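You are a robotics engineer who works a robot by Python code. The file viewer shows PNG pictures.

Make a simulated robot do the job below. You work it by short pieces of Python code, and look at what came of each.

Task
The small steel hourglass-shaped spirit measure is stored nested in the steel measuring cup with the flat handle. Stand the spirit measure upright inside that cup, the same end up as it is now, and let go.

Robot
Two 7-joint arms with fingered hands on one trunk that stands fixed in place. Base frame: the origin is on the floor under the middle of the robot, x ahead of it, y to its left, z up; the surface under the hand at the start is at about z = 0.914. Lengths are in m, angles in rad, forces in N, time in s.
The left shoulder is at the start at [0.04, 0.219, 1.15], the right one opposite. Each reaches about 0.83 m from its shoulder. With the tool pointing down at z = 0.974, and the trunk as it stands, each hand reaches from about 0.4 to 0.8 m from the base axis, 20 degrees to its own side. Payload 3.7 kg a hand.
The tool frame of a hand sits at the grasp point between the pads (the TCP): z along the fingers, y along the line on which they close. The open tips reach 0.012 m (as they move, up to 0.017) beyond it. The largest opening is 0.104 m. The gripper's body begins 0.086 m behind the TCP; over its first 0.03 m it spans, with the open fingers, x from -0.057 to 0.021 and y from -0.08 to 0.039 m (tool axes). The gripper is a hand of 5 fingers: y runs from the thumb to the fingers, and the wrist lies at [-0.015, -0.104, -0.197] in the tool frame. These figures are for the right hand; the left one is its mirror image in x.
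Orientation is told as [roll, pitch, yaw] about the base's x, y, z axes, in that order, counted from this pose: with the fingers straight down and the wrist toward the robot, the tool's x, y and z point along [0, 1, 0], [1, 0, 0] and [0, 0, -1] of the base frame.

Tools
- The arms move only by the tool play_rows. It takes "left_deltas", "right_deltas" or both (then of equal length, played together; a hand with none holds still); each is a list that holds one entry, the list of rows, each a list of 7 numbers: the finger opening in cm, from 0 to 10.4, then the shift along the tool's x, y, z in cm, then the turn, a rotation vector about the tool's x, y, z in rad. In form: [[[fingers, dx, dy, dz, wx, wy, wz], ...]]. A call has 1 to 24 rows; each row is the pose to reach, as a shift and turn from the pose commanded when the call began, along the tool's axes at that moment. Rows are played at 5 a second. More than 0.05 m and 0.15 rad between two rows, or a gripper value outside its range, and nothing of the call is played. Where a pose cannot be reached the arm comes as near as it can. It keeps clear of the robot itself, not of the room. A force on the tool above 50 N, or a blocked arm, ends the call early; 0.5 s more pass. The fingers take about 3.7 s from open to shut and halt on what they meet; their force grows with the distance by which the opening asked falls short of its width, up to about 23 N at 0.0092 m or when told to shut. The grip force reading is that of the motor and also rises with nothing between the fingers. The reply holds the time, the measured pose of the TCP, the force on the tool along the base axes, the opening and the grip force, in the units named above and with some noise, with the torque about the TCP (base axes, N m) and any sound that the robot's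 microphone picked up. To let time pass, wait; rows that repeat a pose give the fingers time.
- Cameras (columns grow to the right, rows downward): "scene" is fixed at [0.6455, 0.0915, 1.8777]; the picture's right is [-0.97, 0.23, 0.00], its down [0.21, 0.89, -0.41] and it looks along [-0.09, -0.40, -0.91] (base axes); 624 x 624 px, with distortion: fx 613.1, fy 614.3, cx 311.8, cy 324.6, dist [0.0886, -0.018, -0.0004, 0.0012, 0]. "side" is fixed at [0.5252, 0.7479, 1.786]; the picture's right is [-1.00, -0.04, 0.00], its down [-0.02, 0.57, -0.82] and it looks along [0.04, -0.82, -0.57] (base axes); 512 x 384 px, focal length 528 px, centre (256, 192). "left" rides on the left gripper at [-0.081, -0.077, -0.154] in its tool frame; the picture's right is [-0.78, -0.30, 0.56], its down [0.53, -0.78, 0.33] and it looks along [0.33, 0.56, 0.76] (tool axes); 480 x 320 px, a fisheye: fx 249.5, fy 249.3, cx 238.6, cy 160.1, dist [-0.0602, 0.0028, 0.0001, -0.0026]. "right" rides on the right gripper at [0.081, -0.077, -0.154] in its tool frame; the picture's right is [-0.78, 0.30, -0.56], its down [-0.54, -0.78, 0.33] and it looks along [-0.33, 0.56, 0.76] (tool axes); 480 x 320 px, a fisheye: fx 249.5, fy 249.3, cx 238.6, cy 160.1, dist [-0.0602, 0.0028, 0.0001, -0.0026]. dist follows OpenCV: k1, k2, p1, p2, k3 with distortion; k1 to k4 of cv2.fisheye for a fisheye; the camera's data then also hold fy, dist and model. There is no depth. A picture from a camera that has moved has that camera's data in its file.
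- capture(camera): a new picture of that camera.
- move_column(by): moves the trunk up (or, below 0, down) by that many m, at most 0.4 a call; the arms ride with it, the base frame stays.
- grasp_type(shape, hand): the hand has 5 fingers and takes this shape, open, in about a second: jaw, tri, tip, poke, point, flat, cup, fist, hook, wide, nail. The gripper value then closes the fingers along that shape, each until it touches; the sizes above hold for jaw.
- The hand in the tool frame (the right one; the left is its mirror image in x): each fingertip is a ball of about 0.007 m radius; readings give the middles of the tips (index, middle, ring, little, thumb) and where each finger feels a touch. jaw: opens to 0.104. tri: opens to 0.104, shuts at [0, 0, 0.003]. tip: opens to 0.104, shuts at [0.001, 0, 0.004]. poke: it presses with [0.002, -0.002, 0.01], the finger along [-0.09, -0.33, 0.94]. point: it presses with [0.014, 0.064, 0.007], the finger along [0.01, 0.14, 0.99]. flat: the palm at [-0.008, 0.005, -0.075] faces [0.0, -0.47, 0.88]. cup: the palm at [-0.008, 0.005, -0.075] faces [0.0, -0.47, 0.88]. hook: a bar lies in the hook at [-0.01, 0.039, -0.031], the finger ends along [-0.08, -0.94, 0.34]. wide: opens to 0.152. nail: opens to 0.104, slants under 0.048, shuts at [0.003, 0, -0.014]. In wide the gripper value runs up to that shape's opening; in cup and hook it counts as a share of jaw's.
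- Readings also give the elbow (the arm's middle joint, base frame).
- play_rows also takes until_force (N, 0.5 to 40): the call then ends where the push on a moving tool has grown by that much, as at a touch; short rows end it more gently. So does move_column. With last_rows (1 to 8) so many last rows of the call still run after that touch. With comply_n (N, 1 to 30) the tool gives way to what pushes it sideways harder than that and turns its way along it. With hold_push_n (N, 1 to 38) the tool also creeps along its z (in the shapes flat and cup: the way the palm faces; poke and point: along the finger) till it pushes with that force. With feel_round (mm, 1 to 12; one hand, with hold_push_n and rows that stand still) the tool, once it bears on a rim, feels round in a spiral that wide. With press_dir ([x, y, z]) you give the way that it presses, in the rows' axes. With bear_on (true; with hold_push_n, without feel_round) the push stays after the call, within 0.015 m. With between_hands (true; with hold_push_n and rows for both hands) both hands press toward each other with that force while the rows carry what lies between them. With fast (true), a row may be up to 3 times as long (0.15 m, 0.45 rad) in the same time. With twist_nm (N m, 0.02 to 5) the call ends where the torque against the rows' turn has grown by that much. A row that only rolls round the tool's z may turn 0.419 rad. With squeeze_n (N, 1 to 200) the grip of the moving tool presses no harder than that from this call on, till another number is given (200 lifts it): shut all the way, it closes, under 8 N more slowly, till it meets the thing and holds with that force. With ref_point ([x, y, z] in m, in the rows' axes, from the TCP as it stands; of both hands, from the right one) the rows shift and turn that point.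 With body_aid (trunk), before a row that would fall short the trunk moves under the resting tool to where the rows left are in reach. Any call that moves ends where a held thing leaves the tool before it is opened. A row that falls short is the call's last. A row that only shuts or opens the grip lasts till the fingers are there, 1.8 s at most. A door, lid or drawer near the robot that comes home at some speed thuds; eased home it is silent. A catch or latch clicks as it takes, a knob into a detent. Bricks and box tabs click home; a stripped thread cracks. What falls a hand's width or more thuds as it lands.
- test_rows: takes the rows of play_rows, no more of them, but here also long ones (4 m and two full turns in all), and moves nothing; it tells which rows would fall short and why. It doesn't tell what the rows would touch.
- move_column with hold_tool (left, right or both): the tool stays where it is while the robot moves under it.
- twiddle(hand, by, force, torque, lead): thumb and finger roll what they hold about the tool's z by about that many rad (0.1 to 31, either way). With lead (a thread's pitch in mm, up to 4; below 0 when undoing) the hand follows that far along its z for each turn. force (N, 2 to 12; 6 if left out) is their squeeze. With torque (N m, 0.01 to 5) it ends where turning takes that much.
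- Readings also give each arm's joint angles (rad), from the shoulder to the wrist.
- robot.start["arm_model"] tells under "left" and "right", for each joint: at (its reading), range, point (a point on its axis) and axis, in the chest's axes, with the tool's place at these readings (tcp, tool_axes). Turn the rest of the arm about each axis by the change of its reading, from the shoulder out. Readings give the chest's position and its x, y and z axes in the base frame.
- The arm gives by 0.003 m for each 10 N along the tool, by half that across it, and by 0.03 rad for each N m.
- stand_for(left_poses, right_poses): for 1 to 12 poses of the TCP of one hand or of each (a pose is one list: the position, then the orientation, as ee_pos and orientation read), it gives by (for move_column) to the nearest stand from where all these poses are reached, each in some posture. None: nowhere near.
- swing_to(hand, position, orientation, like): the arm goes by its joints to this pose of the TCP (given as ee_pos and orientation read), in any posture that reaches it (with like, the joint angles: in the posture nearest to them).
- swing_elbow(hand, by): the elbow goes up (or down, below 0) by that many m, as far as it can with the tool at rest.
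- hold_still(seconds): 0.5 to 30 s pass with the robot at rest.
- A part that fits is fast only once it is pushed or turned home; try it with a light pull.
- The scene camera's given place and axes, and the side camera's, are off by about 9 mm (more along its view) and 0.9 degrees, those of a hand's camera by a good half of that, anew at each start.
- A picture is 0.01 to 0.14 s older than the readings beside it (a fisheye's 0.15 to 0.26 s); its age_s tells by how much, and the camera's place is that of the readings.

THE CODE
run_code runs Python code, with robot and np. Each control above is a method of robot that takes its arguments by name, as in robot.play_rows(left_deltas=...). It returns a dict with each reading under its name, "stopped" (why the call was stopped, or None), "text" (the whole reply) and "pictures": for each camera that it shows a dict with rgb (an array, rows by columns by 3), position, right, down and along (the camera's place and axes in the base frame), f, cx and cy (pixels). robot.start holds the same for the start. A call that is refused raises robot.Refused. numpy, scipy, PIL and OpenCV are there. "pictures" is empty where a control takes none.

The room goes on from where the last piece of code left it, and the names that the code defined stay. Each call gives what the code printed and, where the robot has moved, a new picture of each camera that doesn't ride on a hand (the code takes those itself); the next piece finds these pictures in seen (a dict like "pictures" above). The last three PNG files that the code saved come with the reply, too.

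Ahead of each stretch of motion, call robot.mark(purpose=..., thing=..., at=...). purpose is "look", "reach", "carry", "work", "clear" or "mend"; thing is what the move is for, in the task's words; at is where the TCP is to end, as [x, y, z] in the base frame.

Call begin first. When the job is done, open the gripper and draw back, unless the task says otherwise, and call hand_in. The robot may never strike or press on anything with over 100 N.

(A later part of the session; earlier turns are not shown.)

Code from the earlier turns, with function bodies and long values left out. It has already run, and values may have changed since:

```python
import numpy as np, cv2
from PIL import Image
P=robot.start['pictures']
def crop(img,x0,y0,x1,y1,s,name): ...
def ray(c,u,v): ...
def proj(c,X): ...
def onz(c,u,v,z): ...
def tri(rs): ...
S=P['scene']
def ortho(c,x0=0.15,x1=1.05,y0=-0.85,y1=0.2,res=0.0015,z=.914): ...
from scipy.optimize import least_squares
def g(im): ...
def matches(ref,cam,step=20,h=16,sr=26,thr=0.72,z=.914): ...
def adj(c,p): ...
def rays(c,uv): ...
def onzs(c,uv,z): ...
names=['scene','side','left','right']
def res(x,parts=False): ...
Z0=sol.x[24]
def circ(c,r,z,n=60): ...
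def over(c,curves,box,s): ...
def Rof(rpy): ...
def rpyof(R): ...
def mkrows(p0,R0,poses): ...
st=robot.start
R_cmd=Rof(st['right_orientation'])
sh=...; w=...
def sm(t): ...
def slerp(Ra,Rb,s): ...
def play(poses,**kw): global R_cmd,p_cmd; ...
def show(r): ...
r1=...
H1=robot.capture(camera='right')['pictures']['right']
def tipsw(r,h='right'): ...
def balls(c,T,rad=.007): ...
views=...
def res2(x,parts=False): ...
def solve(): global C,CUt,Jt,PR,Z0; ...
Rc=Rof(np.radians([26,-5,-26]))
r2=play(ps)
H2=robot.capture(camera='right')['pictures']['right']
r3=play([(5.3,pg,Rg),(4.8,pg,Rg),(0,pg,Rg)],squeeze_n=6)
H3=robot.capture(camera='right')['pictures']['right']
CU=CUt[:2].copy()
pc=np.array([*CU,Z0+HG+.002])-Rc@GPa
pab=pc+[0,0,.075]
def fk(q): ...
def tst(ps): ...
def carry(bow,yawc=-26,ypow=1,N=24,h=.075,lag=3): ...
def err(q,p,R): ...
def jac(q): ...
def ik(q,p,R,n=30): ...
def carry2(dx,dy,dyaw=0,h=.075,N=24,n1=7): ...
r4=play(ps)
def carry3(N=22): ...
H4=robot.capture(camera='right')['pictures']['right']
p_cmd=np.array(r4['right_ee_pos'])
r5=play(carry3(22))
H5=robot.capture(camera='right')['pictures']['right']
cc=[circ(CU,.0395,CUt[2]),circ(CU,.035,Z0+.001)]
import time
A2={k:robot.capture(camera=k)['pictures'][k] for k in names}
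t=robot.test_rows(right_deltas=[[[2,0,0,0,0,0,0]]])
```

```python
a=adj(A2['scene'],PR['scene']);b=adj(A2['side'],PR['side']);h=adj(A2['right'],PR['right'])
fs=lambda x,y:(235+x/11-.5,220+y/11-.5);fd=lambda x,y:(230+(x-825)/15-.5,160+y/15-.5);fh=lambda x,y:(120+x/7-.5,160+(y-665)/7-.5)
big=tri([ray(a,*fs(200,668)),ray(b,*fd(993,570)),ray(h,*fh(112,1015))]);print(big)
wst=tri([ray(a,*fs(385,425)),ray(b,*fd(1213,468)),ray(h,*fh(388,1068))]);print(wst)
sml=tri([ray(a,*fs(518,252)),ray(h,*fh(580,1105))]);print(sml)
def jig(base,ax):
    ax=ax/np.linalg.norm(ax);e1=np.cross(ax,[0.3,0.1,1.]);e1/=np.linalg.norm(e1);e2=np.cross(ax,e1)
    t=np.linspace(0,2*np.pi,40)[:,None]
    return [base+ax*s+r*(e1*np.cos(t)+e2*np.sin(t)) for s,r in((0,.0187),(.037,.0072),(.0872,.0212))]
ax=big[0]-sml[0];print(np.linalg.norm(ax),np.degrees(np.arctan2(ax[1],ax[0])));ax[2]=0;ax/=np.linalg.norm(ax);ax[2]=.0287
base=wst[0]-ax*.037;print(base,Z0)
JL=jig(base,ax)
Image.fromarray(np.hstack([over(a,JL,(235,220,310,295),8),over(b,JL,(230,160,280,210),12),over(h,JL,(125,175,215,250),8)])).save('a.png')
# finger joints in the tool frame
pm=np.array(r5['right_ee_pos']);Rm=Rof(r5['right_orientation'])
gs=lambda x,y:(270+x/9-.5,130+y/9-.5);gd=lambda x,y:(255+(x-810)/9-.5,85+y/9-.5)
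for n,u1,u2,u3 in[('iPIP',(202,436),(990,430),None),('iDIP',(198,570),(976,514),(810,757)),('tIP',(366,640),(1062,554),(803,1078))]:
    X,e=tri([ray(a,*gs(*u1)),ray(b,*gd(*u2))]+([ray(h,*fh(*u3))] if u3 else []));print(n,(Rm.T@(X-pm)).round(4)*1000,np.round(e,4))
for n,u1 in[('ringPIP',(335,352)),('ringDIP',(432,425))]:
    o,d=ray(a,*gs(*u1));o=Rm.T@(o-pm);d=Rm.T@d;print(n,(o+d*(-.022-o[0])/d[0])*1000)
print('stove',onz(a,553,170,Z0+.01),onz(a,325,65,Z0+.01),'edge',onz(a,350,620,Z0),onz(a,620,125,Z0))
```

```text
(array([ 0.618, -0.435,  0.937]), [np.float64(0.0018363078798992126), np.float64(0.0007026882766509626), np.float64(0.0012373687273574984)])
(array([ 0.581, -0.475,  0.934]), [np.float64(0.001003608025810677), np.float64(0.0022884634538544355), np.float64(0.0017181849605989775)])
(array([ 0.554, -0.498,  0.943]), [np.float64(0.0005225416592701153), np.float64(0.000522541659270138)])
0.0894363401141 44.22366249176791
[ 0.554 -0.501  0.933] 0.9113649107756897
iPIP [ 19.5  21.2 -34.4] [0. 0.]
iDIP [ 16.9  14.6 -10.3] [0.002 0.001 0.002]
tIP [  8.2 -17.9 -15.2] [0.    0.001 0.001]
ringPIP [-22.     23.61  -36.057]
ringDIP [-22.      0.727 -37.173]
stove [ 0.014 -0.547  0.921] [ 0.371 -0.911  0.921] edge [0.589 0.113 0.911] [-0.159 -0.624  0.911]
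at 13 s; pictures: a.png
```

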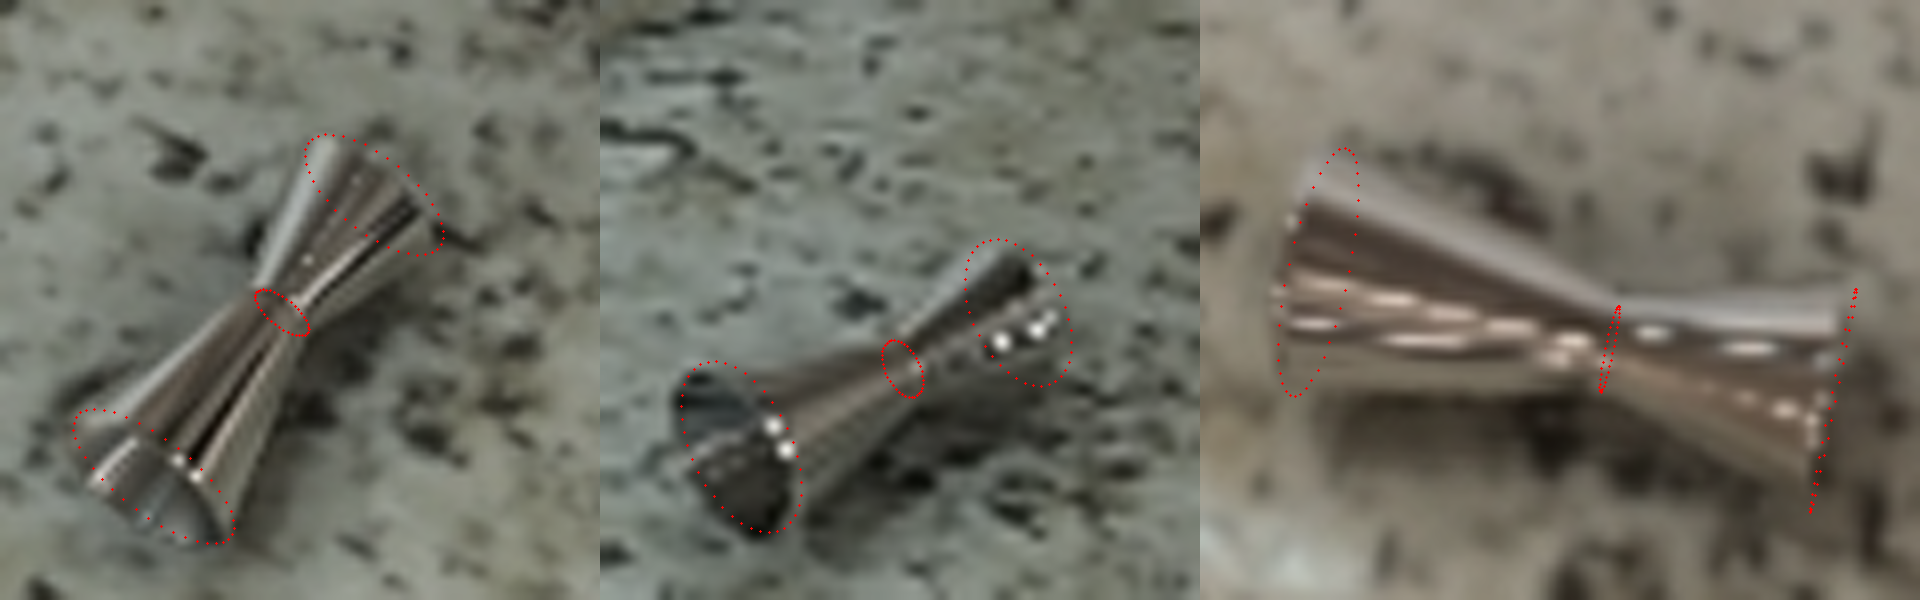

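```python
AG=.066
az=np.radians(46);ax=np.array([np.cos(az),np.sin(az),.0287]);base=np.array([.555,-.501,.912+.0187])
Rg2=Rof(np.radians([-29,0,46-90]));GP=np.array([0,0,.0032])
pg2=base+ax*AG-Rg2@GP; ppre=pg2+[0,0,.05]
robot.mark(purpose='mend',thing='small steel hourglass-shaped spirit measure',at=list(map(float,pg2)))
N=12
ps=[(min(6.2,1.5+.55*i),p_cmd+(ppre-p_cmd)*np.array([sm(i/N),sm(i/N),sm(i/N)**2]),slerp(R_cmd,Rg2,sm(i/N))) for i in range(1,N+1)]
Rc2=Rof(np.radians([59.4,0,-17]));pc2=np.array([*CU,.913+AG])-Rc2@GP
print(tst(ps+[(5,pg2,Rg2),(3,pg2+[0,0,.03],Rg2),(3,.4*pg2+.6*pc2+[0,0,.06],Rof(np.radians([59.4,0,-28]))),(3,pc2+[0,0,.068],Rc2),(3,pc2,Rc2)]))
t=tst(ps);print(t)
if 'every row' in t:
    r6=play(ps);show(r6);print(ppre,rpyof(Rg2))
```

```text
every row is in reach
every row is in reach
clock: 16.0
right_ee_pos: [0.6024, -0.4533, 0.9856]
right_orientation: [-0.504, -0.005, -0.769]
right_contact_force: [0.1, 1.0, 0.6]
right_ft_torque: [-0.02, -0.01, -0.01]
right_grip_width: 0.0624
right_grasp_force: 0.1
right_shape: tri
right_fingertips: [[0.0093, 0.0385, 0.0036], [-0.0088, 0.0375, 0.0046], [-0.0244, -0.0068, -0.0557], [-0.0351, -0.0078, -0.0617], [-0.0002, -0.039, 0.0035]]
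right_joint angles: [1.325, 0.604, -0.955, 1.028, 0.309, -1.812, 0.67]
right_elbow: [0.3021, -0.3851, 1.0953]
right joints allow a turn about the tool's z of: [0.698, -1.396]
trunk travel left (down, up): [-0.386, 0.085]
chest position: [0.0025, -0.0028, 1.1491]
chest axes: [[1.0, 0.0, -0.0022], [0.0, 1.0, 0.0016], [0.0022, -0.0016, 1.0]]
[ 0.602 -0.452  0.985] [-0.506  0.    -0.768]
at 16 s; pictures: scene, side
```

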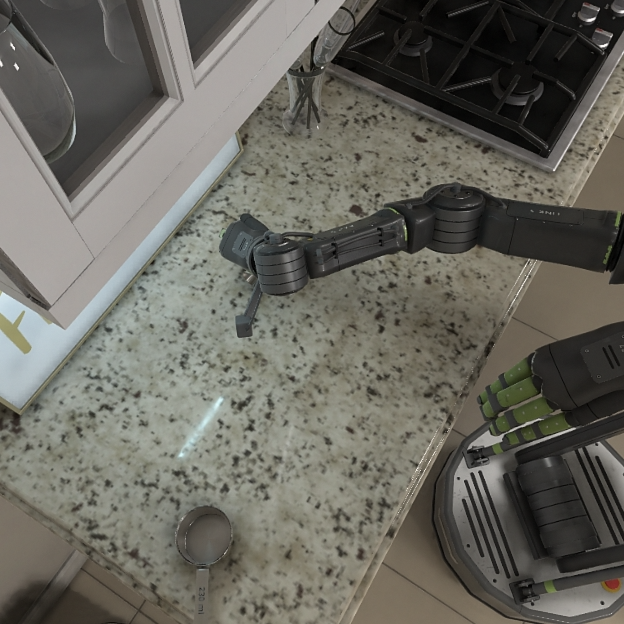

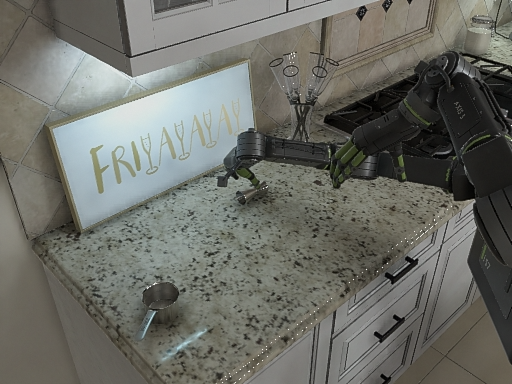

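```python
H6=robot.capture(camera='right')['pictures']['right']
views.append(('right',A2['right'],matches(S,A2['right'],step=12)))
views.append(('right',H6,matches(S,H6,step=10)))
solve()
h6=adj(H6,PR['right']);b6=adj(seen['side'],PR['side'])
JL=jig(base,ax);T6=tipsw(r6)[[0,1,4]]
Image.fromarray(over(h6,JL+balls(h6,T6),(160,120,310,280),7)).save('a.png')
Image.fromarray(over(b6,JL+balls(b6,T6),(210,140,285,215),13)).save('b.png')
```

```text
side 0.06066393792712881 1 [-0. -0.  0. -0.  0.  0.]
left 0.07636022682435131 10 [ 0. -0. -0. -0.  0.  0.]
right 0.10373935935634827 13 [-0.     0.    -0.     0.002  0.001  0.   ]
right 0.14258140085612409 42 [-0.001 -0.     0.002 -0.002 -0.001 -0.   ]
right 0.22721614120059494 108 [ 0.     0.    -0.002 -0.001 -0.001  0.001]
right 0.11238594139461465 61 [ 0.     0.001  0.    -0.    -0.    -0.   ]
right 0.29985891056504627 132 [ 0.001 -0.001 -0.     0.     0.002 -0.001]
[[ 0.002 -0.007 -0.001  0.005  0.007  0.004]
 [-0.003 -0.001  0.004 -0.005  0.003  0.005]
 [ 0.004 -0.    -0.004 -0.004  0.005  0.002]
 [-0.001  0.    -0.008 -0.002  0.001  0.001]] 0.912793652312985
J [ 0.518 -0.578  1.   ] cup [ 0.764 -0.04   0.962]
at 16 s; pictures: a.png, b.png
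```

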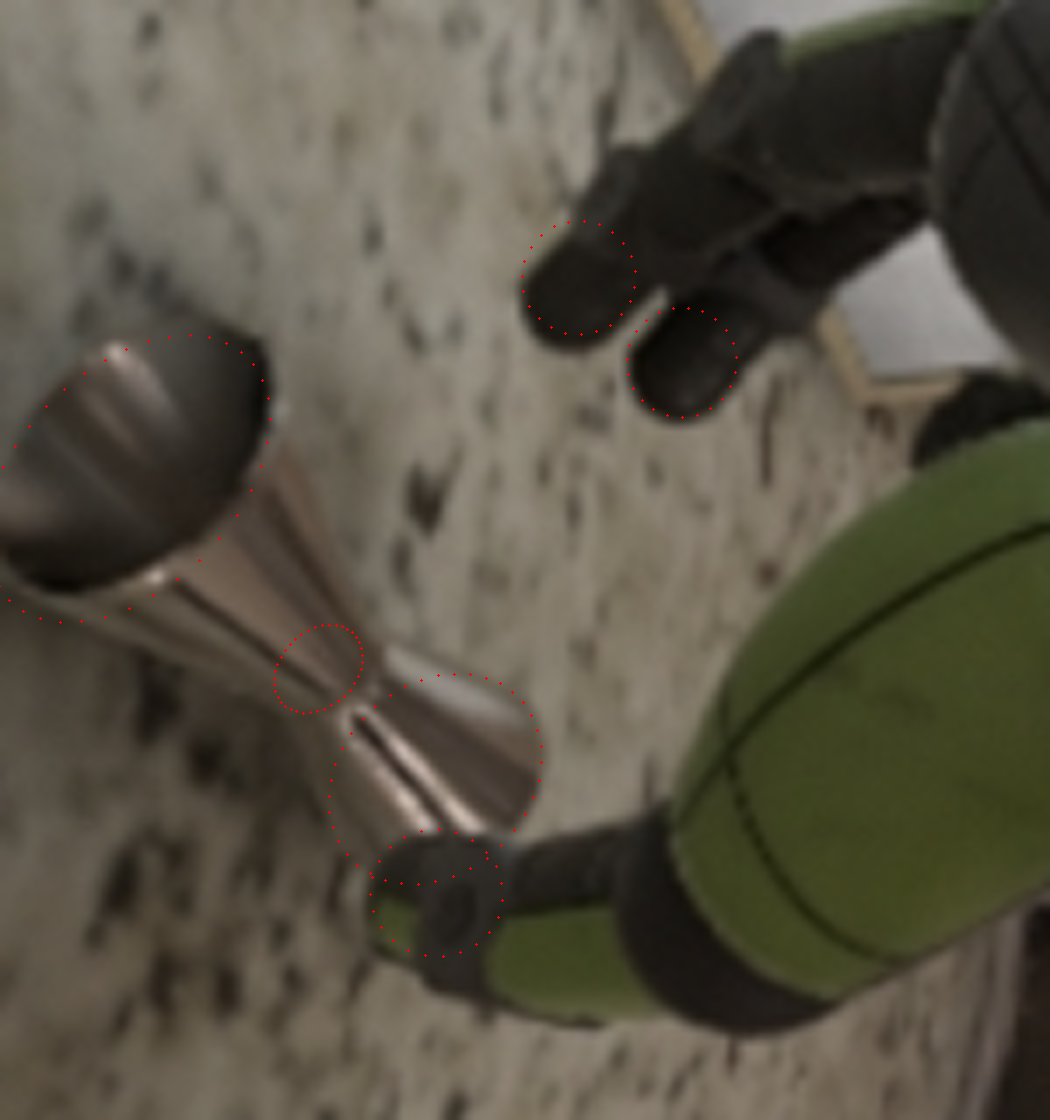

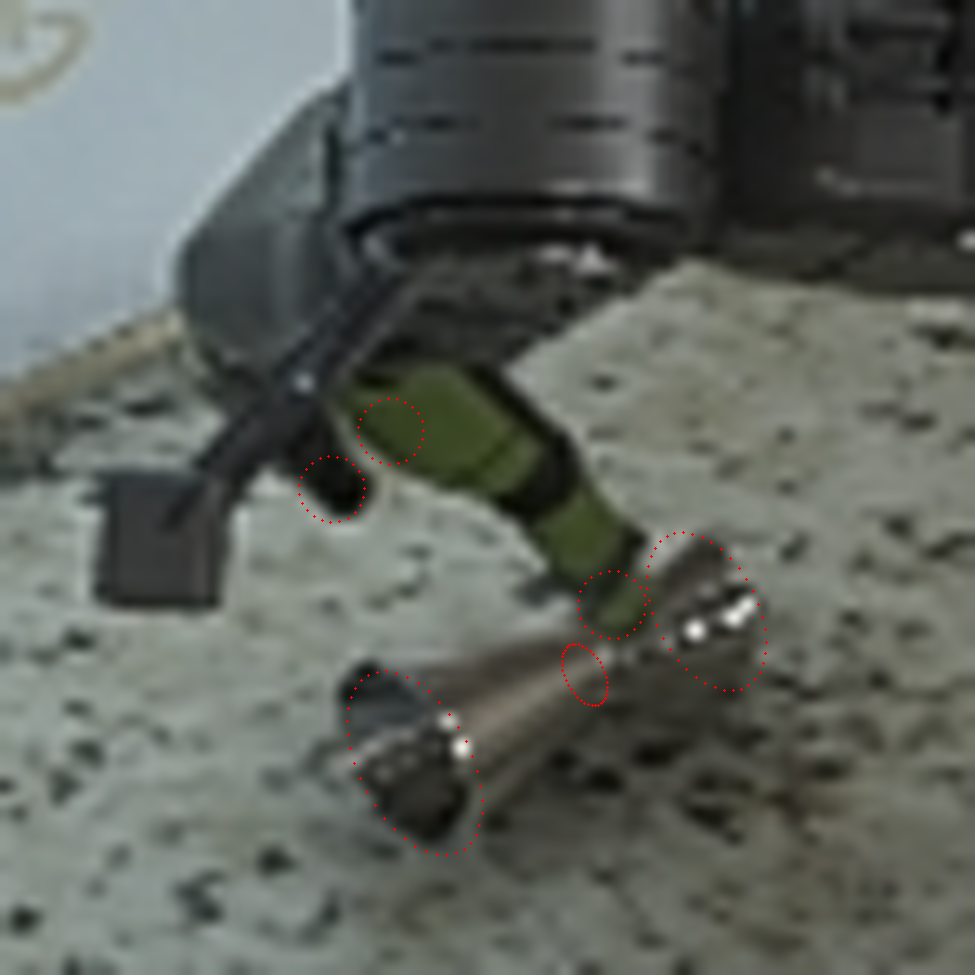

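```python
def ring(base,ax,s,r,n=360):
    ax=ax/np.linalg.norm(ax);e1=np.cross(ax,[0.3,0.1,1.]);e1/=np.linalg.norm(e1);e2=np.cross(ax,e1)
    t=np.linspace(0,2*np.pi,n)[:,None];return base+ax*s+r*(e1*np.cos(t)+e2*np.sin(t))
def dist(c,curve,pts):
    uv=proj(c,curve);out=[]
    for p in pts:
        i=np.argmin(np.linalg.norm(uv[:-1]-p,axis=1));t=uv[i+1]-uv[i];t/=np.linalg.norm(t);d=p-uv[i];out.append(t[0]*d[1]-t[1]*d[0])
    return np.array(out)
px=lambda pts,o,s:np.array(pts)/s+o-.5
hb=px([(255,345),(272,400),(245,485),(160,570),(70,595),(0,555),(110,345)],(160,120),7)
hs=px([(542,760),(520,820),(530,705)],(160,120),7);hw=px([(335,680)],(160,120),7)
sb=px([(370,658),(338,700),(445,718),(464,750),(470,800),(440,845),(380,815),(345,765)],(210,140),13)
a2=adj(A2['scene'],PR['scene']);h2=adj(A2['right'],PR['right'])
def f(x):
    B=x[:3];A=np.array([np.cos(x[3]),np.sin(x[3]),.0287])
    return np.concatenate([dist(h6,ring(B,A,.0872,x[4]),hb),dist(h6,ring(B,A,0,.0185),hs),2*dist(b6,ring(B,A,.0872,x[4]),sb),(proj(h6,B+A*x[5])-hw)[0],
      2*(proj(a2,B+A*x[5])[0]-fs(385,425)),2*(proj(a2,B+A*.0872)[0]-fs(200,668)),2*(proj(a2,B)[0]-fs(518,252)),
      proj(h2,B+A*x[5])[0]-fh(388,1068),proj(h2,B)[0]-fh(580,1105)])
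s=least_squares(f,[*base,az,.0212,.037],x_scale=[.001]*3+[.02,.001,.001],diff_step=None);print(s.x*1000,np.degrees(s.x[3]),s.fun.round(1))
base=s.x[:3].copy();az=s.x[3];ax=np.array([np.cos(az),np.sin(az),.0287])
Image.fromarray(over(h6,jig(base,ax)+balls(h6,T6),(140,120,310,280),6)).save('a.png')
print((base+ax*AG)*1000)
```

```text
[ 555.605 -501.68   931.307  779.813   20.747   34.585] 44.679984154359026 [-0.6 -1.3 -1.  -0.4 -0.2  1.   1.  -0.5 -0.3 -0.2  1.1  0.7 -0.1  0.4 -0.  -0.   0.3  1.1 -0.1 -1.9  0.   0.8  0.5 -0.2 -3.   4.6  1.9  0.9  0.4  1.4]
[ 602.534 -455.273  933.201]
at 16 s; pictures: a.png
```

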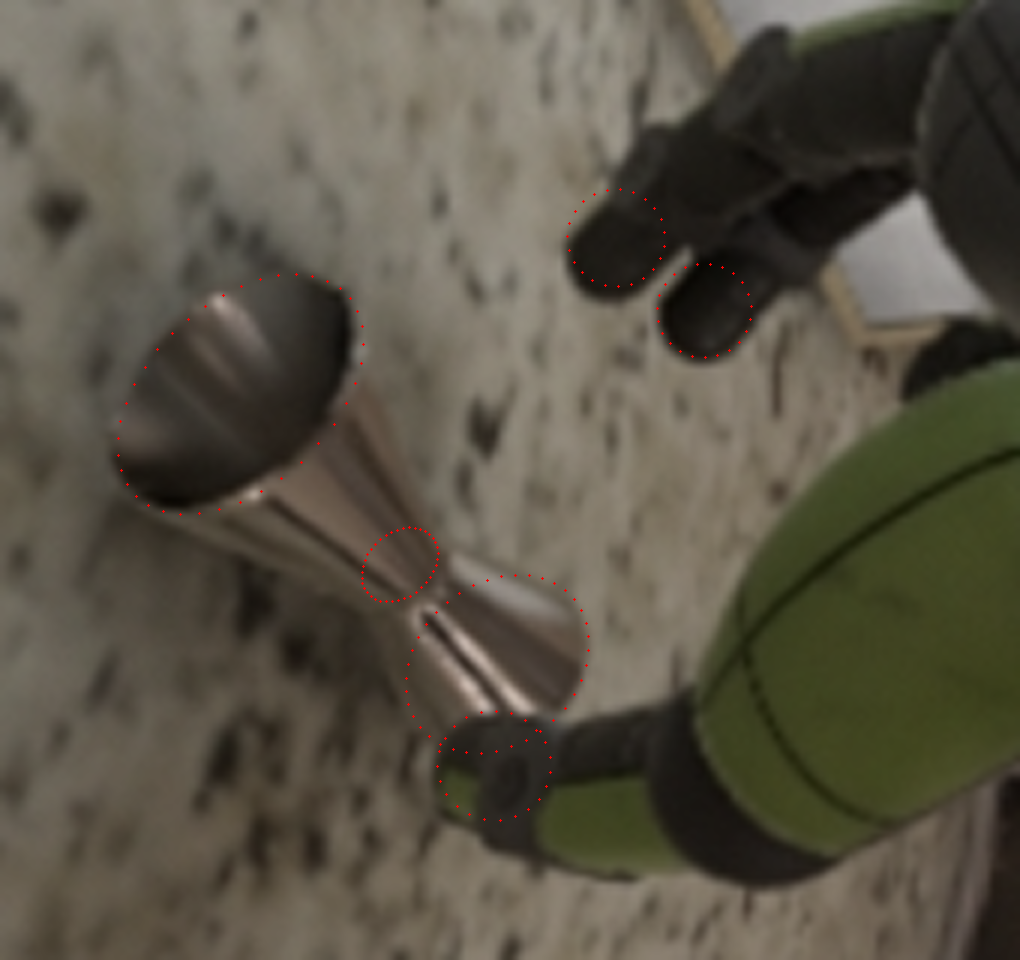

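```python
AG=.065;GP=np.array([0,.0005,.0028])
Rg2=Rof(np.radians([-29,0,np.degrees(az)-90]))
pg2=base+ax*AG-Rg2@GP
robot.mark(purpose='mend',thing='small steel hourglass-shaped spirit measure',at=list(map(float,pg2)))
p_cmd=np.array(r6['right_ee_pos'])
N=6
r7=play([(6.2-max(0,i-3)*.35,p_cmd+(pg2-p_cmd)*np.array([sm(min(1,i/4))]*2+[sm(i/N)]),slerp(R_cmd,Rg2,sm(i/N))) for i in range(1,N+1)]);show(r7);print(pg2*1000)
H7=robot.capture(camera='right')['pictures']['right'];h7=adj(H7,PR['right'])
pm=np.array(r7['right_ee_pos']);Rm=Rof(r7['right_orientation']);print('axis pt in tool',1000*Rm.T@(base+ax*AG-pm))
Image.fromarray(over(h7,jig(base,ax)+balls(h7,tipsw(r7)[[0,1,4]]),(160,130,310,280),7)).save('a.png')
```

```text
clock: 17.7
right_ee_pos: [0.602, -0.4554, 0.9372]
right_orientation: [-0.503, 0.002, -0.787]
right_contact_force: [0.9, 0.2, 0.2]
right_ft_torque: [-0.02, 0.02, 0.02]
right_grip_width: 0.0505
right_grasp_force: 0.0
right_shape: tri
right_fingertips: [[0.0089, 0.0332, 0.0036], [-0.0088, 0.0325, 0.0033], [-0.0244, -0.0068, -0.0557], [-0.037, -0.0079, -0.062], [0.0006, -0.0323, 0.0022]]
right_joint angles: [1.239, 0.593, -0.949, 1.0, 0.29, -1.749, 0.731]
right_elbow: [0.2998, -0.3827, 1.0715]
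right joints allow a turn about the tool's z of: [0.698, -1.396]
trunk travel left (down, up): [-0.386, 0.085]
chest position: [0.0025, -0.0028, 1.1491]
chest axes: [[1.0, 0.0, -0.0023], [0.0, 1.0, 0.0016], [0.0023, -0.0016, 1.0]]
[ 602.437 -454.666  935.621]
axis pt in tool [1.475 0.291 3.785]
at 18 s; pictures: scene, side, a.png
```

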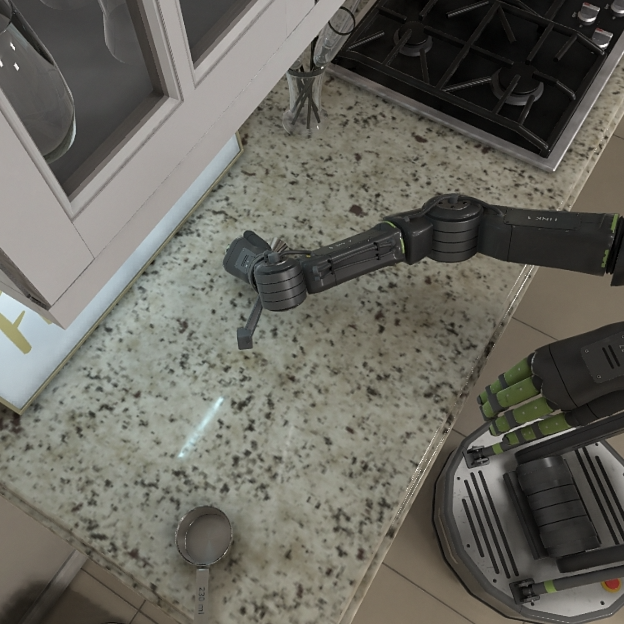

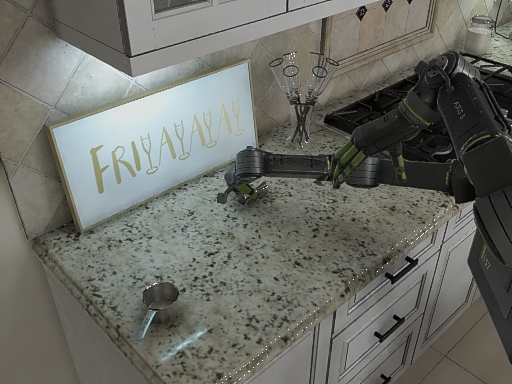

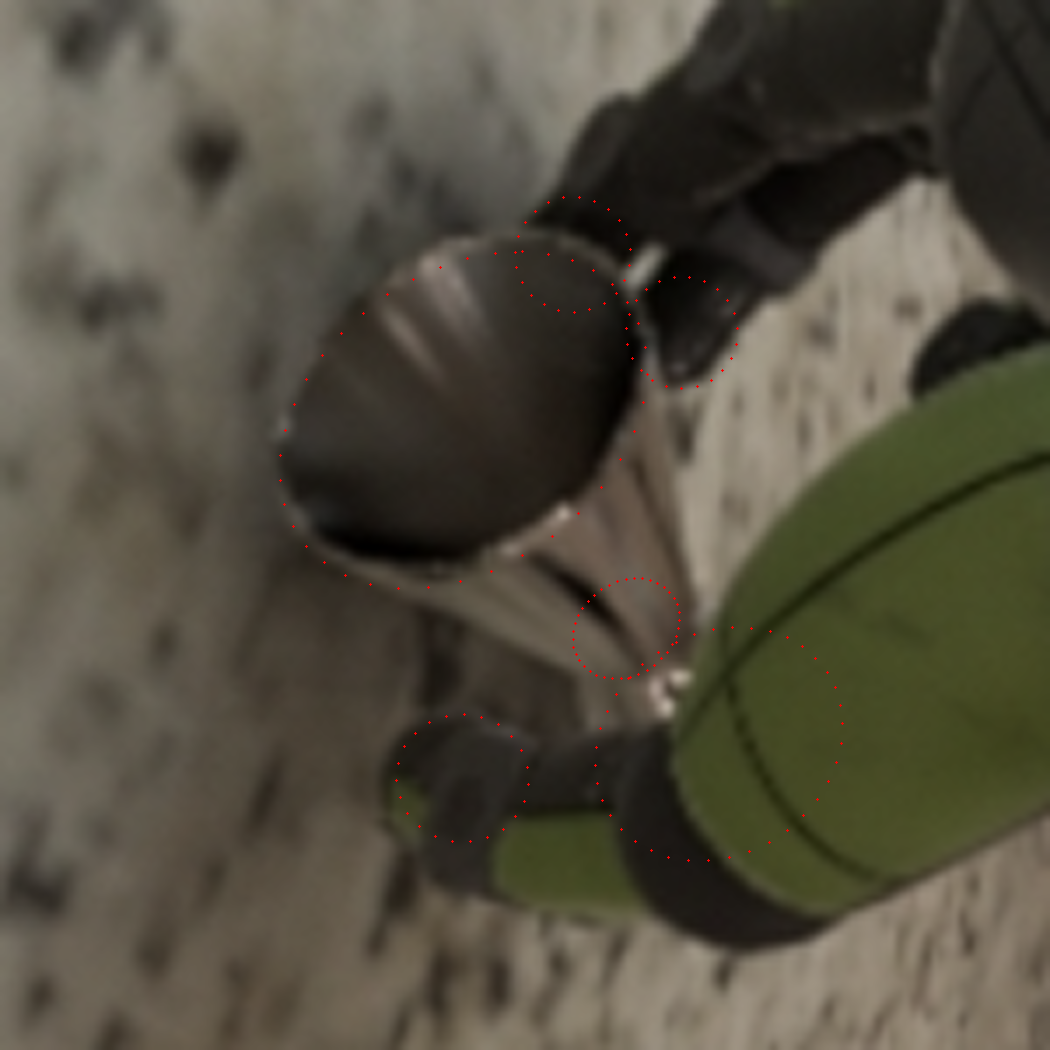

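```python
pg2=p_cmd+np.array([0,0,-.0018])+Rg2@[0,.0006,0]
robot.mark(purpose='mend',thing='small steel hourglass-shaped spirit measure',at=list(map(float,pg2)))
r8=play([(4.3,pg2,Rg2),(0,pg2,Rg2)],squeeze_n=10);show(r8)
H8=robot.capture(camera='right')['pictures']['right'];h8=adj(H8,PR['right'])
Image.fromarray(over(h8,jig(base,ax)+balls(h8,tipsw(r8)[[0,1,4]]),(160,130,310,280),7)).save('a.png')
```

```text
clock: 19.6
right_ee_pos: [0.603, -0.455, 0.9358]
right_orientation: [-0.503, 0.004, -0.787]
right_contact_force: [0.0, -0.8, -0.4]
right_ft_torque: [-0.01, -0.03, 0.0]
right_grip_width: 0.0254
right_grasp_force: 6.8
right_shape: tri
right_fingertips: [[0.0097, 0.0179, 0.0035], [-0.0087, 0.0174, 0.0024], [-0.0248, -0.0068, -0.059], [-0.0365, -0.0085, -0.0656], [0.0001, -0.0213, 0.0028]]
right_touch: [[0.009, 0.014, 0.0008], [-0.006, 0.0127, 0.0044], -, -, [-0.0005, -0.0166, 0.0]]
right_joint angles: [1.239, 0.59, -0.951, 0.993, 0.29, -1.744, 0.733]
right_elbow: [0.3052, -0.3861, 1.0706]
right joints allow a turn about the tool's z of: [0.698, -1.396]
trunk travel left (down, up): [-0.386, 0.085]
chest position: [0.0037, -0.0025, 1.1486]
chest axes: [[1.0, 0.0, -0.0023], [0.0, 1.0, 0.0016], [0.0023, -0.0016, 1.0]]
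at 20 s; pictures: scene, side, a.png
```

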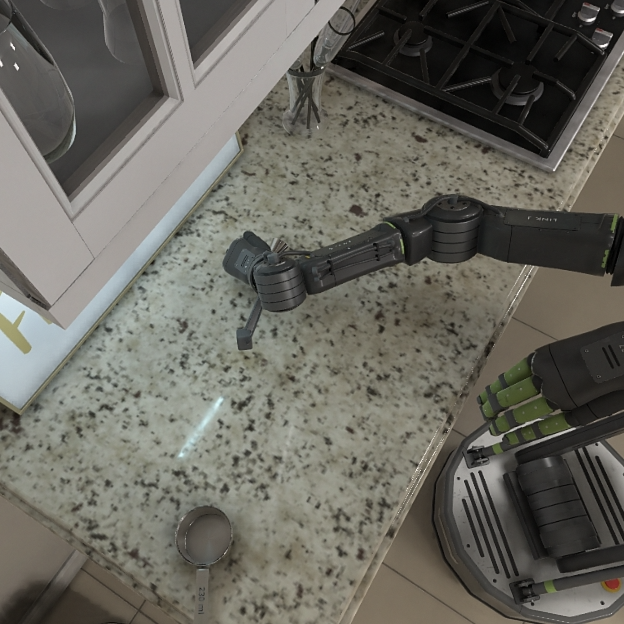

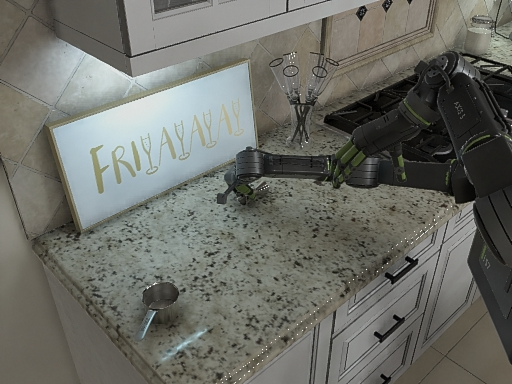

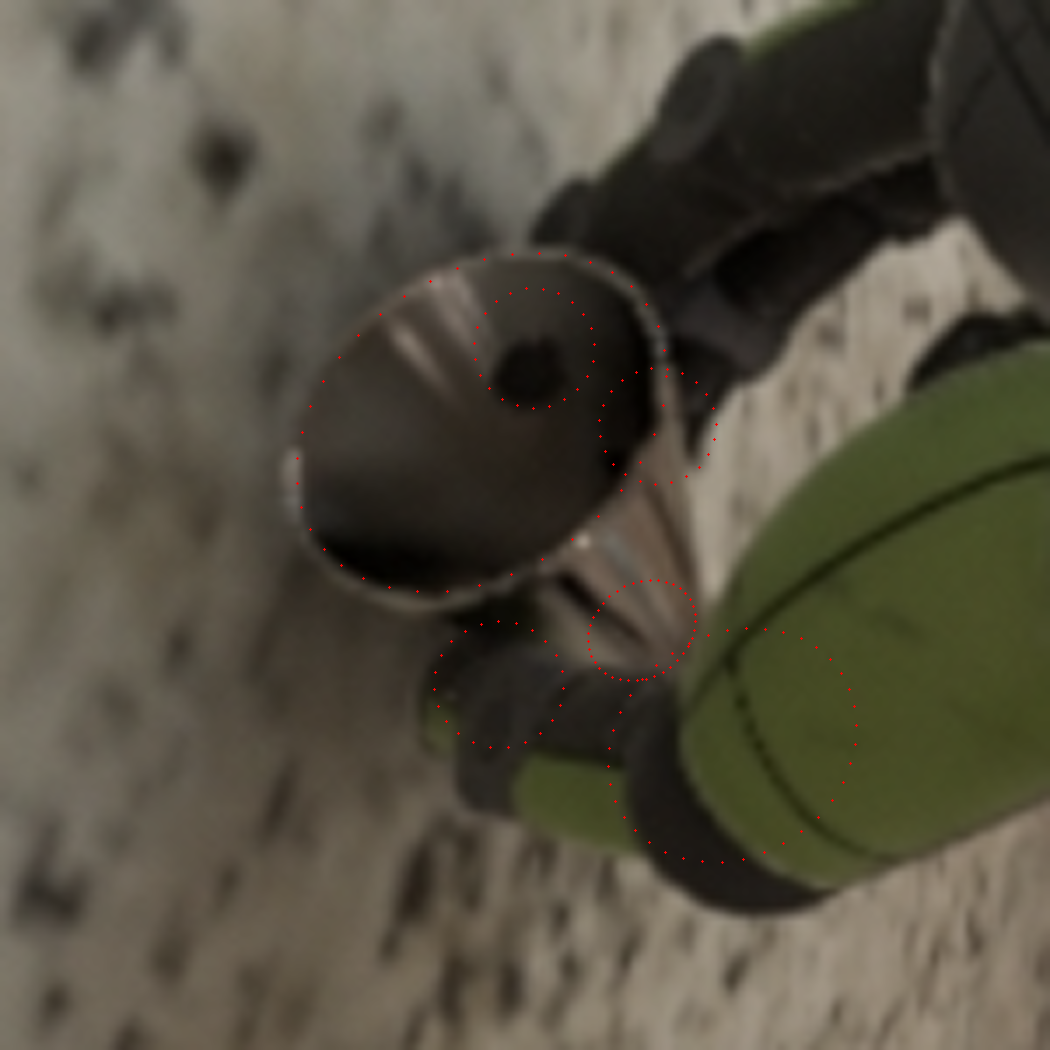

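```python
CU=CUt[:2].copy()
pc2=np.array([*CU,Z0+.001+AG])-Rc2@GP
robot.mark(purpose='mend',thing='small steel hourglass-shaped spirit measure',at=list(map(float,pg2+[0,0,.022])))
N=5
r9=play([(0,p_cmd+np.array([0,0,.022])*sm(i/N),R_cmd) for i in range(1,N+1)]);show(r9)
H9=robot.capture(camera='right')['pictures']['right']
Image.fromarray(np.hstack([over(H,[],(185,145,295,265),8) for H in(H8,H9)])).save('a.png')
sd=robot.capture(camera='side')['pictures']['side'];lf=robot.capture(camera='left')['pictures']['left']
Image.fromarray(np.hstack([over(sd,[],(210,140,285,215),10),over(lf,[],(380,10,455,85),10)])).save('b.png')
```

```text
clock: 21.1
right_ee_pos: [0.6024, -0.4558, 0.9558]
right_orientation: [-0.502, 0.004, -0.787]
right_contact_force: [0.0, -0.4, -0.5]
right_ft_torque: [-0.02, -0.03, 0.02]
right_grip_width: 0.0245
right_grasp_force: 7.0
right_shape: tri
right_fingertips: [[0.0097, 0.0179, 0.0035], [-0.0083, 0.0172, 0.0024], [-0.0259, -0.0048, -0.0647], [-0.0372, -0.0049, -0.0706], [-0.0004, -0.0231, 0.0029]]
right_touch: [[0.0086, 0.0143, 0.0026], [-0.0064, 0.0119, 0.0042], -, -, [0.0015, -0.0183, 0.0005]]
right_joint angles: [1.274, 0.59, -0.942, 0.998, 0.29, -1.775, 0.703]
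right_elbow: [0.3012, -0.3822, 1.0795]
right joints allow a turn about the tool's z of: [0.698, -1.396]
trunk travel left (down, up): [-0.386, 0.085]
chest position: [0.0037, -0.0025, 1.1486]
chest axes: [[1.0, 0.0, -0.0024], [0.0, 1.0, 0.0016], [0.0024, -0.0016, 1.0]]
at 21 s; pictures: scene, side, a.png, b.png
```

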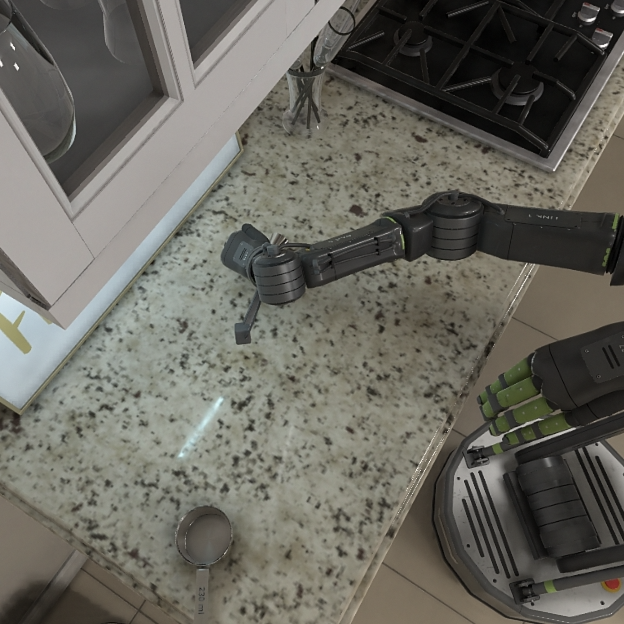

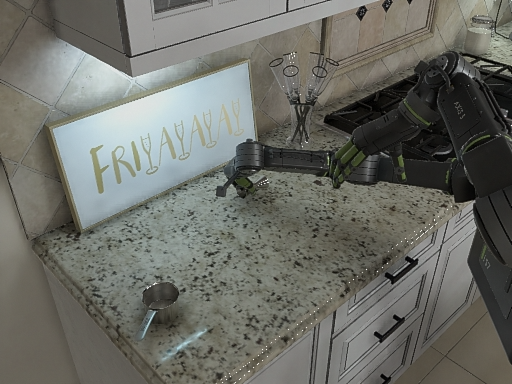

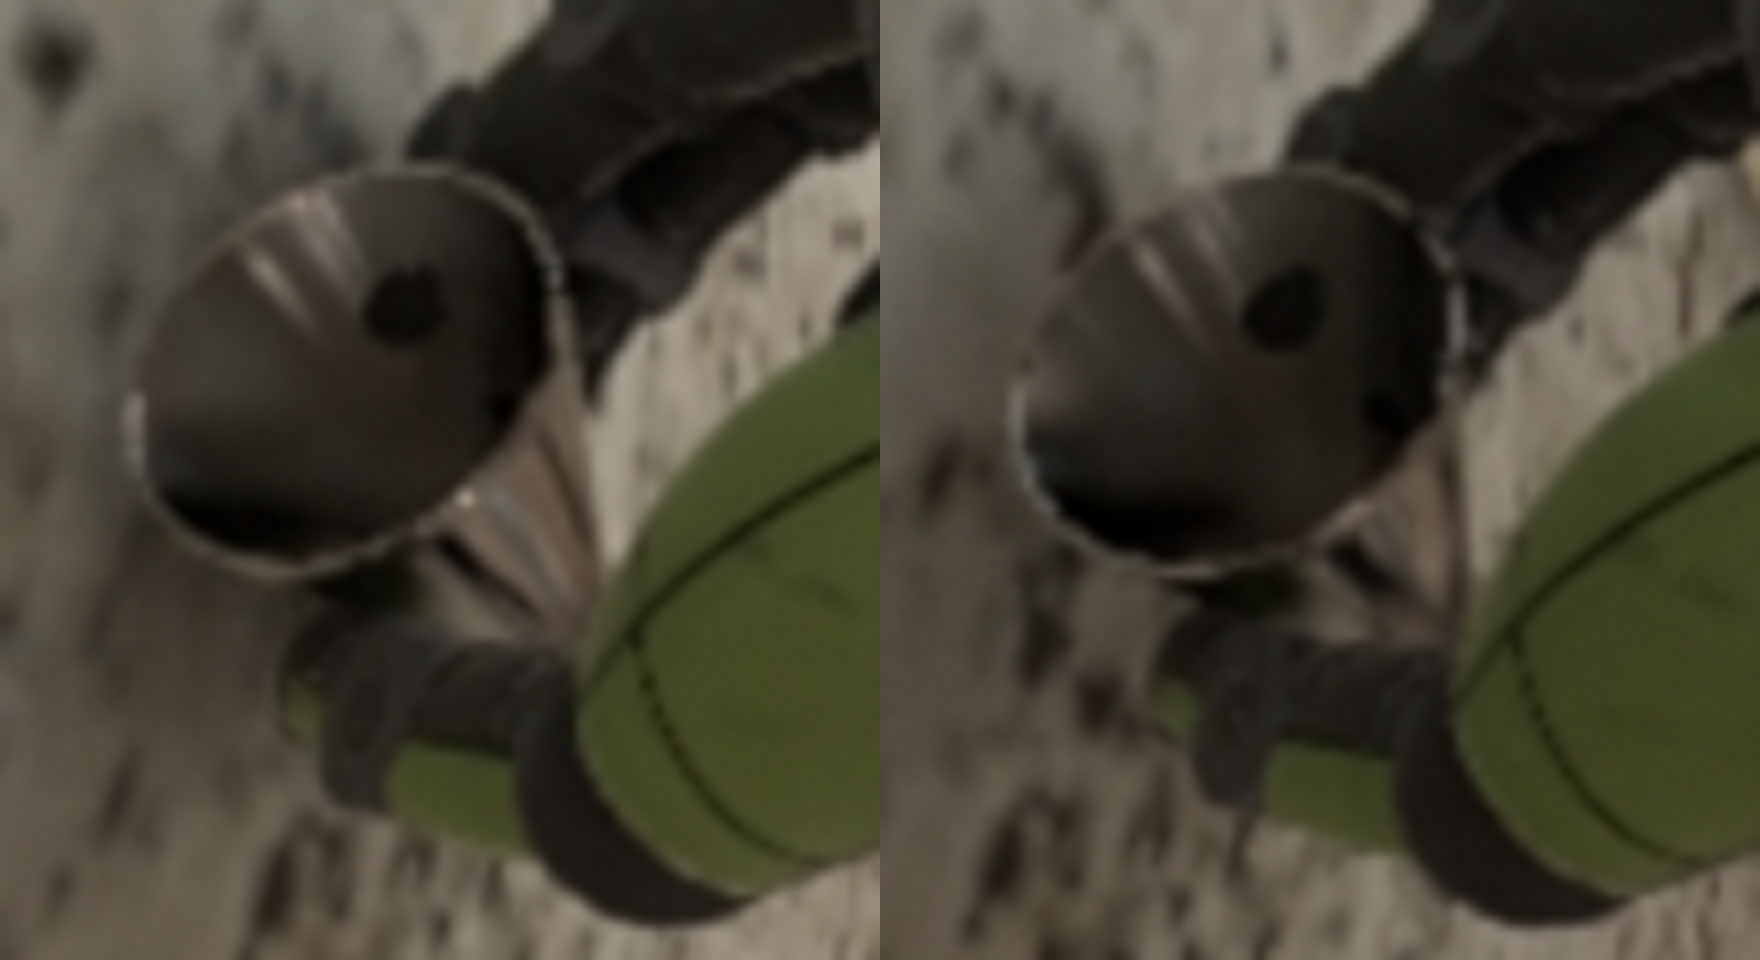

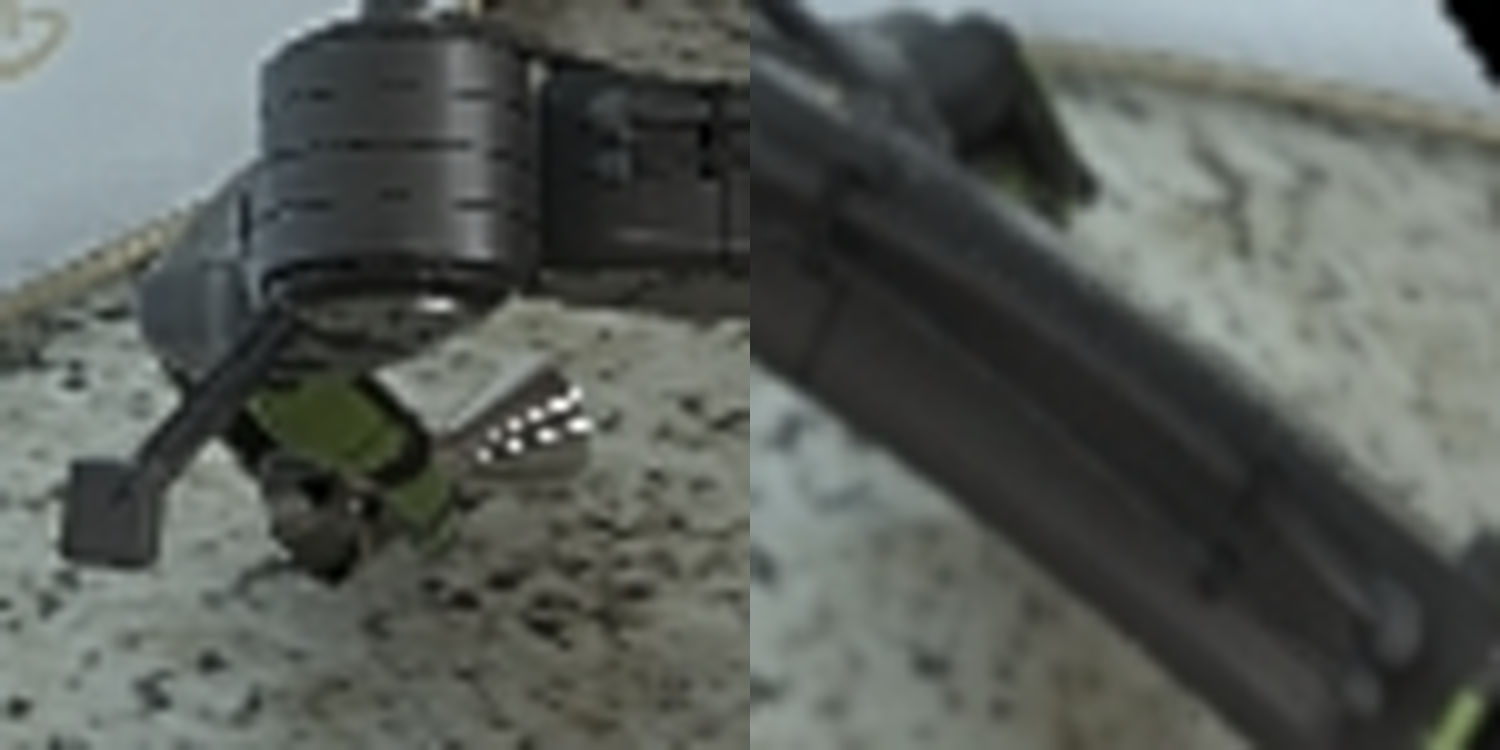

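```python
def toolcam(H,r):
    c=adj(H,PR['right']);Rm=Rof(r['right_orientation']);pm=np.array(r['right_ee_pos'])
    d=dict(c);d['position']=Rm.T@(c['position']-pm)
    for k in('right','down','along'):d[k]=Rm.T@c[k]
    return d
tcs=[toolcam(H,r) for H,r in((P['right'],st),(H1,r1),(H2,r2),(H3,r3),(H4,r4),(H6,r6),(H7,r7),(H8,r8),(H9,r9))]
TC=dict(tcs[0])
for k in('position','right','down','along'):TC[k]=np.median([t[k] for t in tcs],0)
print(TC['position']*1000)
LJ=.0872;RT=.0210;AW=.036;RW=.0072
def axv(phi,psi): return np.array([np.cos(phi)*np.cos(psi),np.sin(psi),-np.sin(phi)*np.cos(psi)])
def sil(c,top,A,pts):
    tn=(RT-RW)/(LJ-AW);apex=top-A*RT/tn;out=[]
    for p in pts:
        o,d=ray(c,*p);n=np.cross(d,apex-o);n/=np.linalg.norm(n)
        out.append((abs(np.arcsin(n@A))-np.arctan(tn))*60)
    return np.array(out)
def inhand(rim,sl,x0=[.02,0,-.009,.6,0]):
    f=lambda x:np.concatenate([dist(TC,ring(x[:3],axv(*x[3:]),0,RT),rim),sil(TC,x[:3],axv(*x[3:]),sl)])
    s=least_squares(f,x0,x_scale=[.001]*3+[.02]*2);A=axv(*s.x[3:])
    aa=(np.array([0,0,.003])-s.x[:3])@A
    print('top',s.x[:3]*1000,'phi,psi',np.degrees(s.x[3:]),'grip at',(LJ+aa)*1000,(s.x[:3]+A*aa)*1000,'rms',s.fun.std().round(2));return s.x[:3],A
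o=(185,145)
inhand(px([(420,163),(500,188),(552,265),(555,340),(470,497),(380,548),(270,575),(190,548),(133,440),(135,400),(170,315),(240,232),(305,195)],o,8),px([(575,340),(602,580)],o,8))
top9,A9=inhand(px(np.array([(1290,168),(1380,185),(1440,250),(1460,330),(1435,420),(1355,510),(1270,558),(1170,572),(1080,545),(1025,460),(1015,400),(1050,310),(1120,228),(1200,183)])-[880,0],o,8),px(np.array([(1463,400),(1470,590)])-[880,0],o,8))
```

```text
[  83.878  -81.924 -158.678]
top [ 20.238  -3.394 -13.943] phi,psi [30.353 -1.234] grip at 61.10684368812382 [-2.273 -2.833 -0.761] rms 0.43
top [ 19.597  -3.229 -14.968] phi,psi [33.999 -1.441] grip at 60.83291065706026 [-2.256 -2.566 -0.229] rms 0.21
at 21 s; pictures: none, as the robot has not moved
```

```python
bot9=top9-A9*LJ
pmid=np.array([.715,-.205,0]);N=18;ps=[]
y0=np.degrees(az)-90
for i in range(1,N+1):
    s=sm(i/N);R=Rof(np.radians([-29+85*s,0,y0+(-28-y0)*s]))
    low=min((R@ring(bot9,A9,0,.0187,40).T)[2].min(),(R@ring(top9,A9,0,RT,40).T)[2].min())
    p=p_cmd+(pmid-p_cmd)*s;p[2]=Z0+.022+.006*s-low
    ps.append((0,p,R))
print([round(p[2],3) for _,p,_ in ps],p_cmd)
print([round(np.linalg.norm(p+R@w-sh),3) for _,p,R in ps],[round((p+R@w)[2],3) for _,p,R in ps])
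dz=p_cmd[2]-ps[0][1][2]+.001
ps=[(0,p+[0,0,dz*(1-sm(min(1,i/8)))],R) for i,(_,p,R) in enumerate(ps)]
t=tst(ps);print(t)
robot.mark(purpose='mend',thing='small steel hourglass-shaped spirit measure',at=list(map(float,ps[-1][1])))
if 'every row' in t:
    r10=play(ps);show(r10)
    H10=robot.capture(camera='right')['pictures']['right']
    Image.fromarray(np.hstack([over(H,[],(185,145,295,265),8) for H in(H9,H10)])).save('a.png')
```

```text
[np.float64(0.958), np.float64(0.961), np.float64(0.964), np.float64(0.969), np.float64(0.974), np.float64(0.98), np.float64(0.986), np.float64(0.991), np.float64(0.996), np.float64(0.999), np.float64(1.002), np.float64(1.004), np.float64(1.005), np.float64(1.005), np.float64(1.004), np.float64(1.004), np.float64(1.004), np.float64(1.004)] [ 0.603 -0.455  0.956]
[np.float64(0.558), np.float64(0.555), np.float64(0.55), np.float64(0.544), np.float64(0.537), np.float64(0.53), np.float64(0.523), np.float64(0.516), np.float64(0.511), np.float64(0.507), np.float64(0.504), np.float64(0.503), np.float64(0.504), np.float64(0.505), np.float64(0.508), np.float64(0.511), np.float64(0.513), np.float64(0.513)] [np.float64(1.139), np.float64(1.144), np.float64(1.152), np.float64(1.161), np.float64(1.17), np.float64(1.178), np.float64(1.183), np.float64(1.185), np.float64(1.184), np.float64(1.178), np.float64(1.17), np.float64(1.159), np.float64(1.146), np.float64(1.133), np.float64(1.12), np.float64(1.11), np.float64(1.104), np.float64(1.102)]
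every row is in reach
clock: 25.2
right_ee_pos: [0.7149, -0.2065, 1.0047]
right_orientation: [0.98, -0.001, -0.49]
right_contact_force: [-0.7, -0.6, -0.2]
right_ft_torque: [-0.02, 0.0, 0.0]
right_grip_width: 0.0243
right_grasp_force: 6.9
right_shape: tri
right_fingertips: [[0.0097, 0.0179, 0.0035], [-0.0083, 0.0172, 0.0024], [-0.0251, -0.0044, -0.066], [-0.0372, -0.0049, -0.0706], [-0.001, -0.0221, 0.0038]]
right_touch: [[0.0092, 0.0128, 0.0012], [-0.0071, 0.0118, 0.0034], -, -, [-0.0006, -0.0184, -0.0004]]
right_joint angles: [0.897, 0.468, -0.379, 1.302, 0.799, -0.935, 1.051]
right_elbow: [0.2734, -0.3554, 0.9843]
right joints allow a turn about the tool's z of: [1.396, -1.396]
trunk travel left (down, up): [-0.386, 0.085]
chest position: [0.0036, -0.0022, 1.1486]
chest axes: [[1.0, 0.0, -0.0023], [0.0, 1.0, 0.0013], [0.0023, -0.0013, 1.0]]
at 25 s; pictures: scene, side, a.png
```

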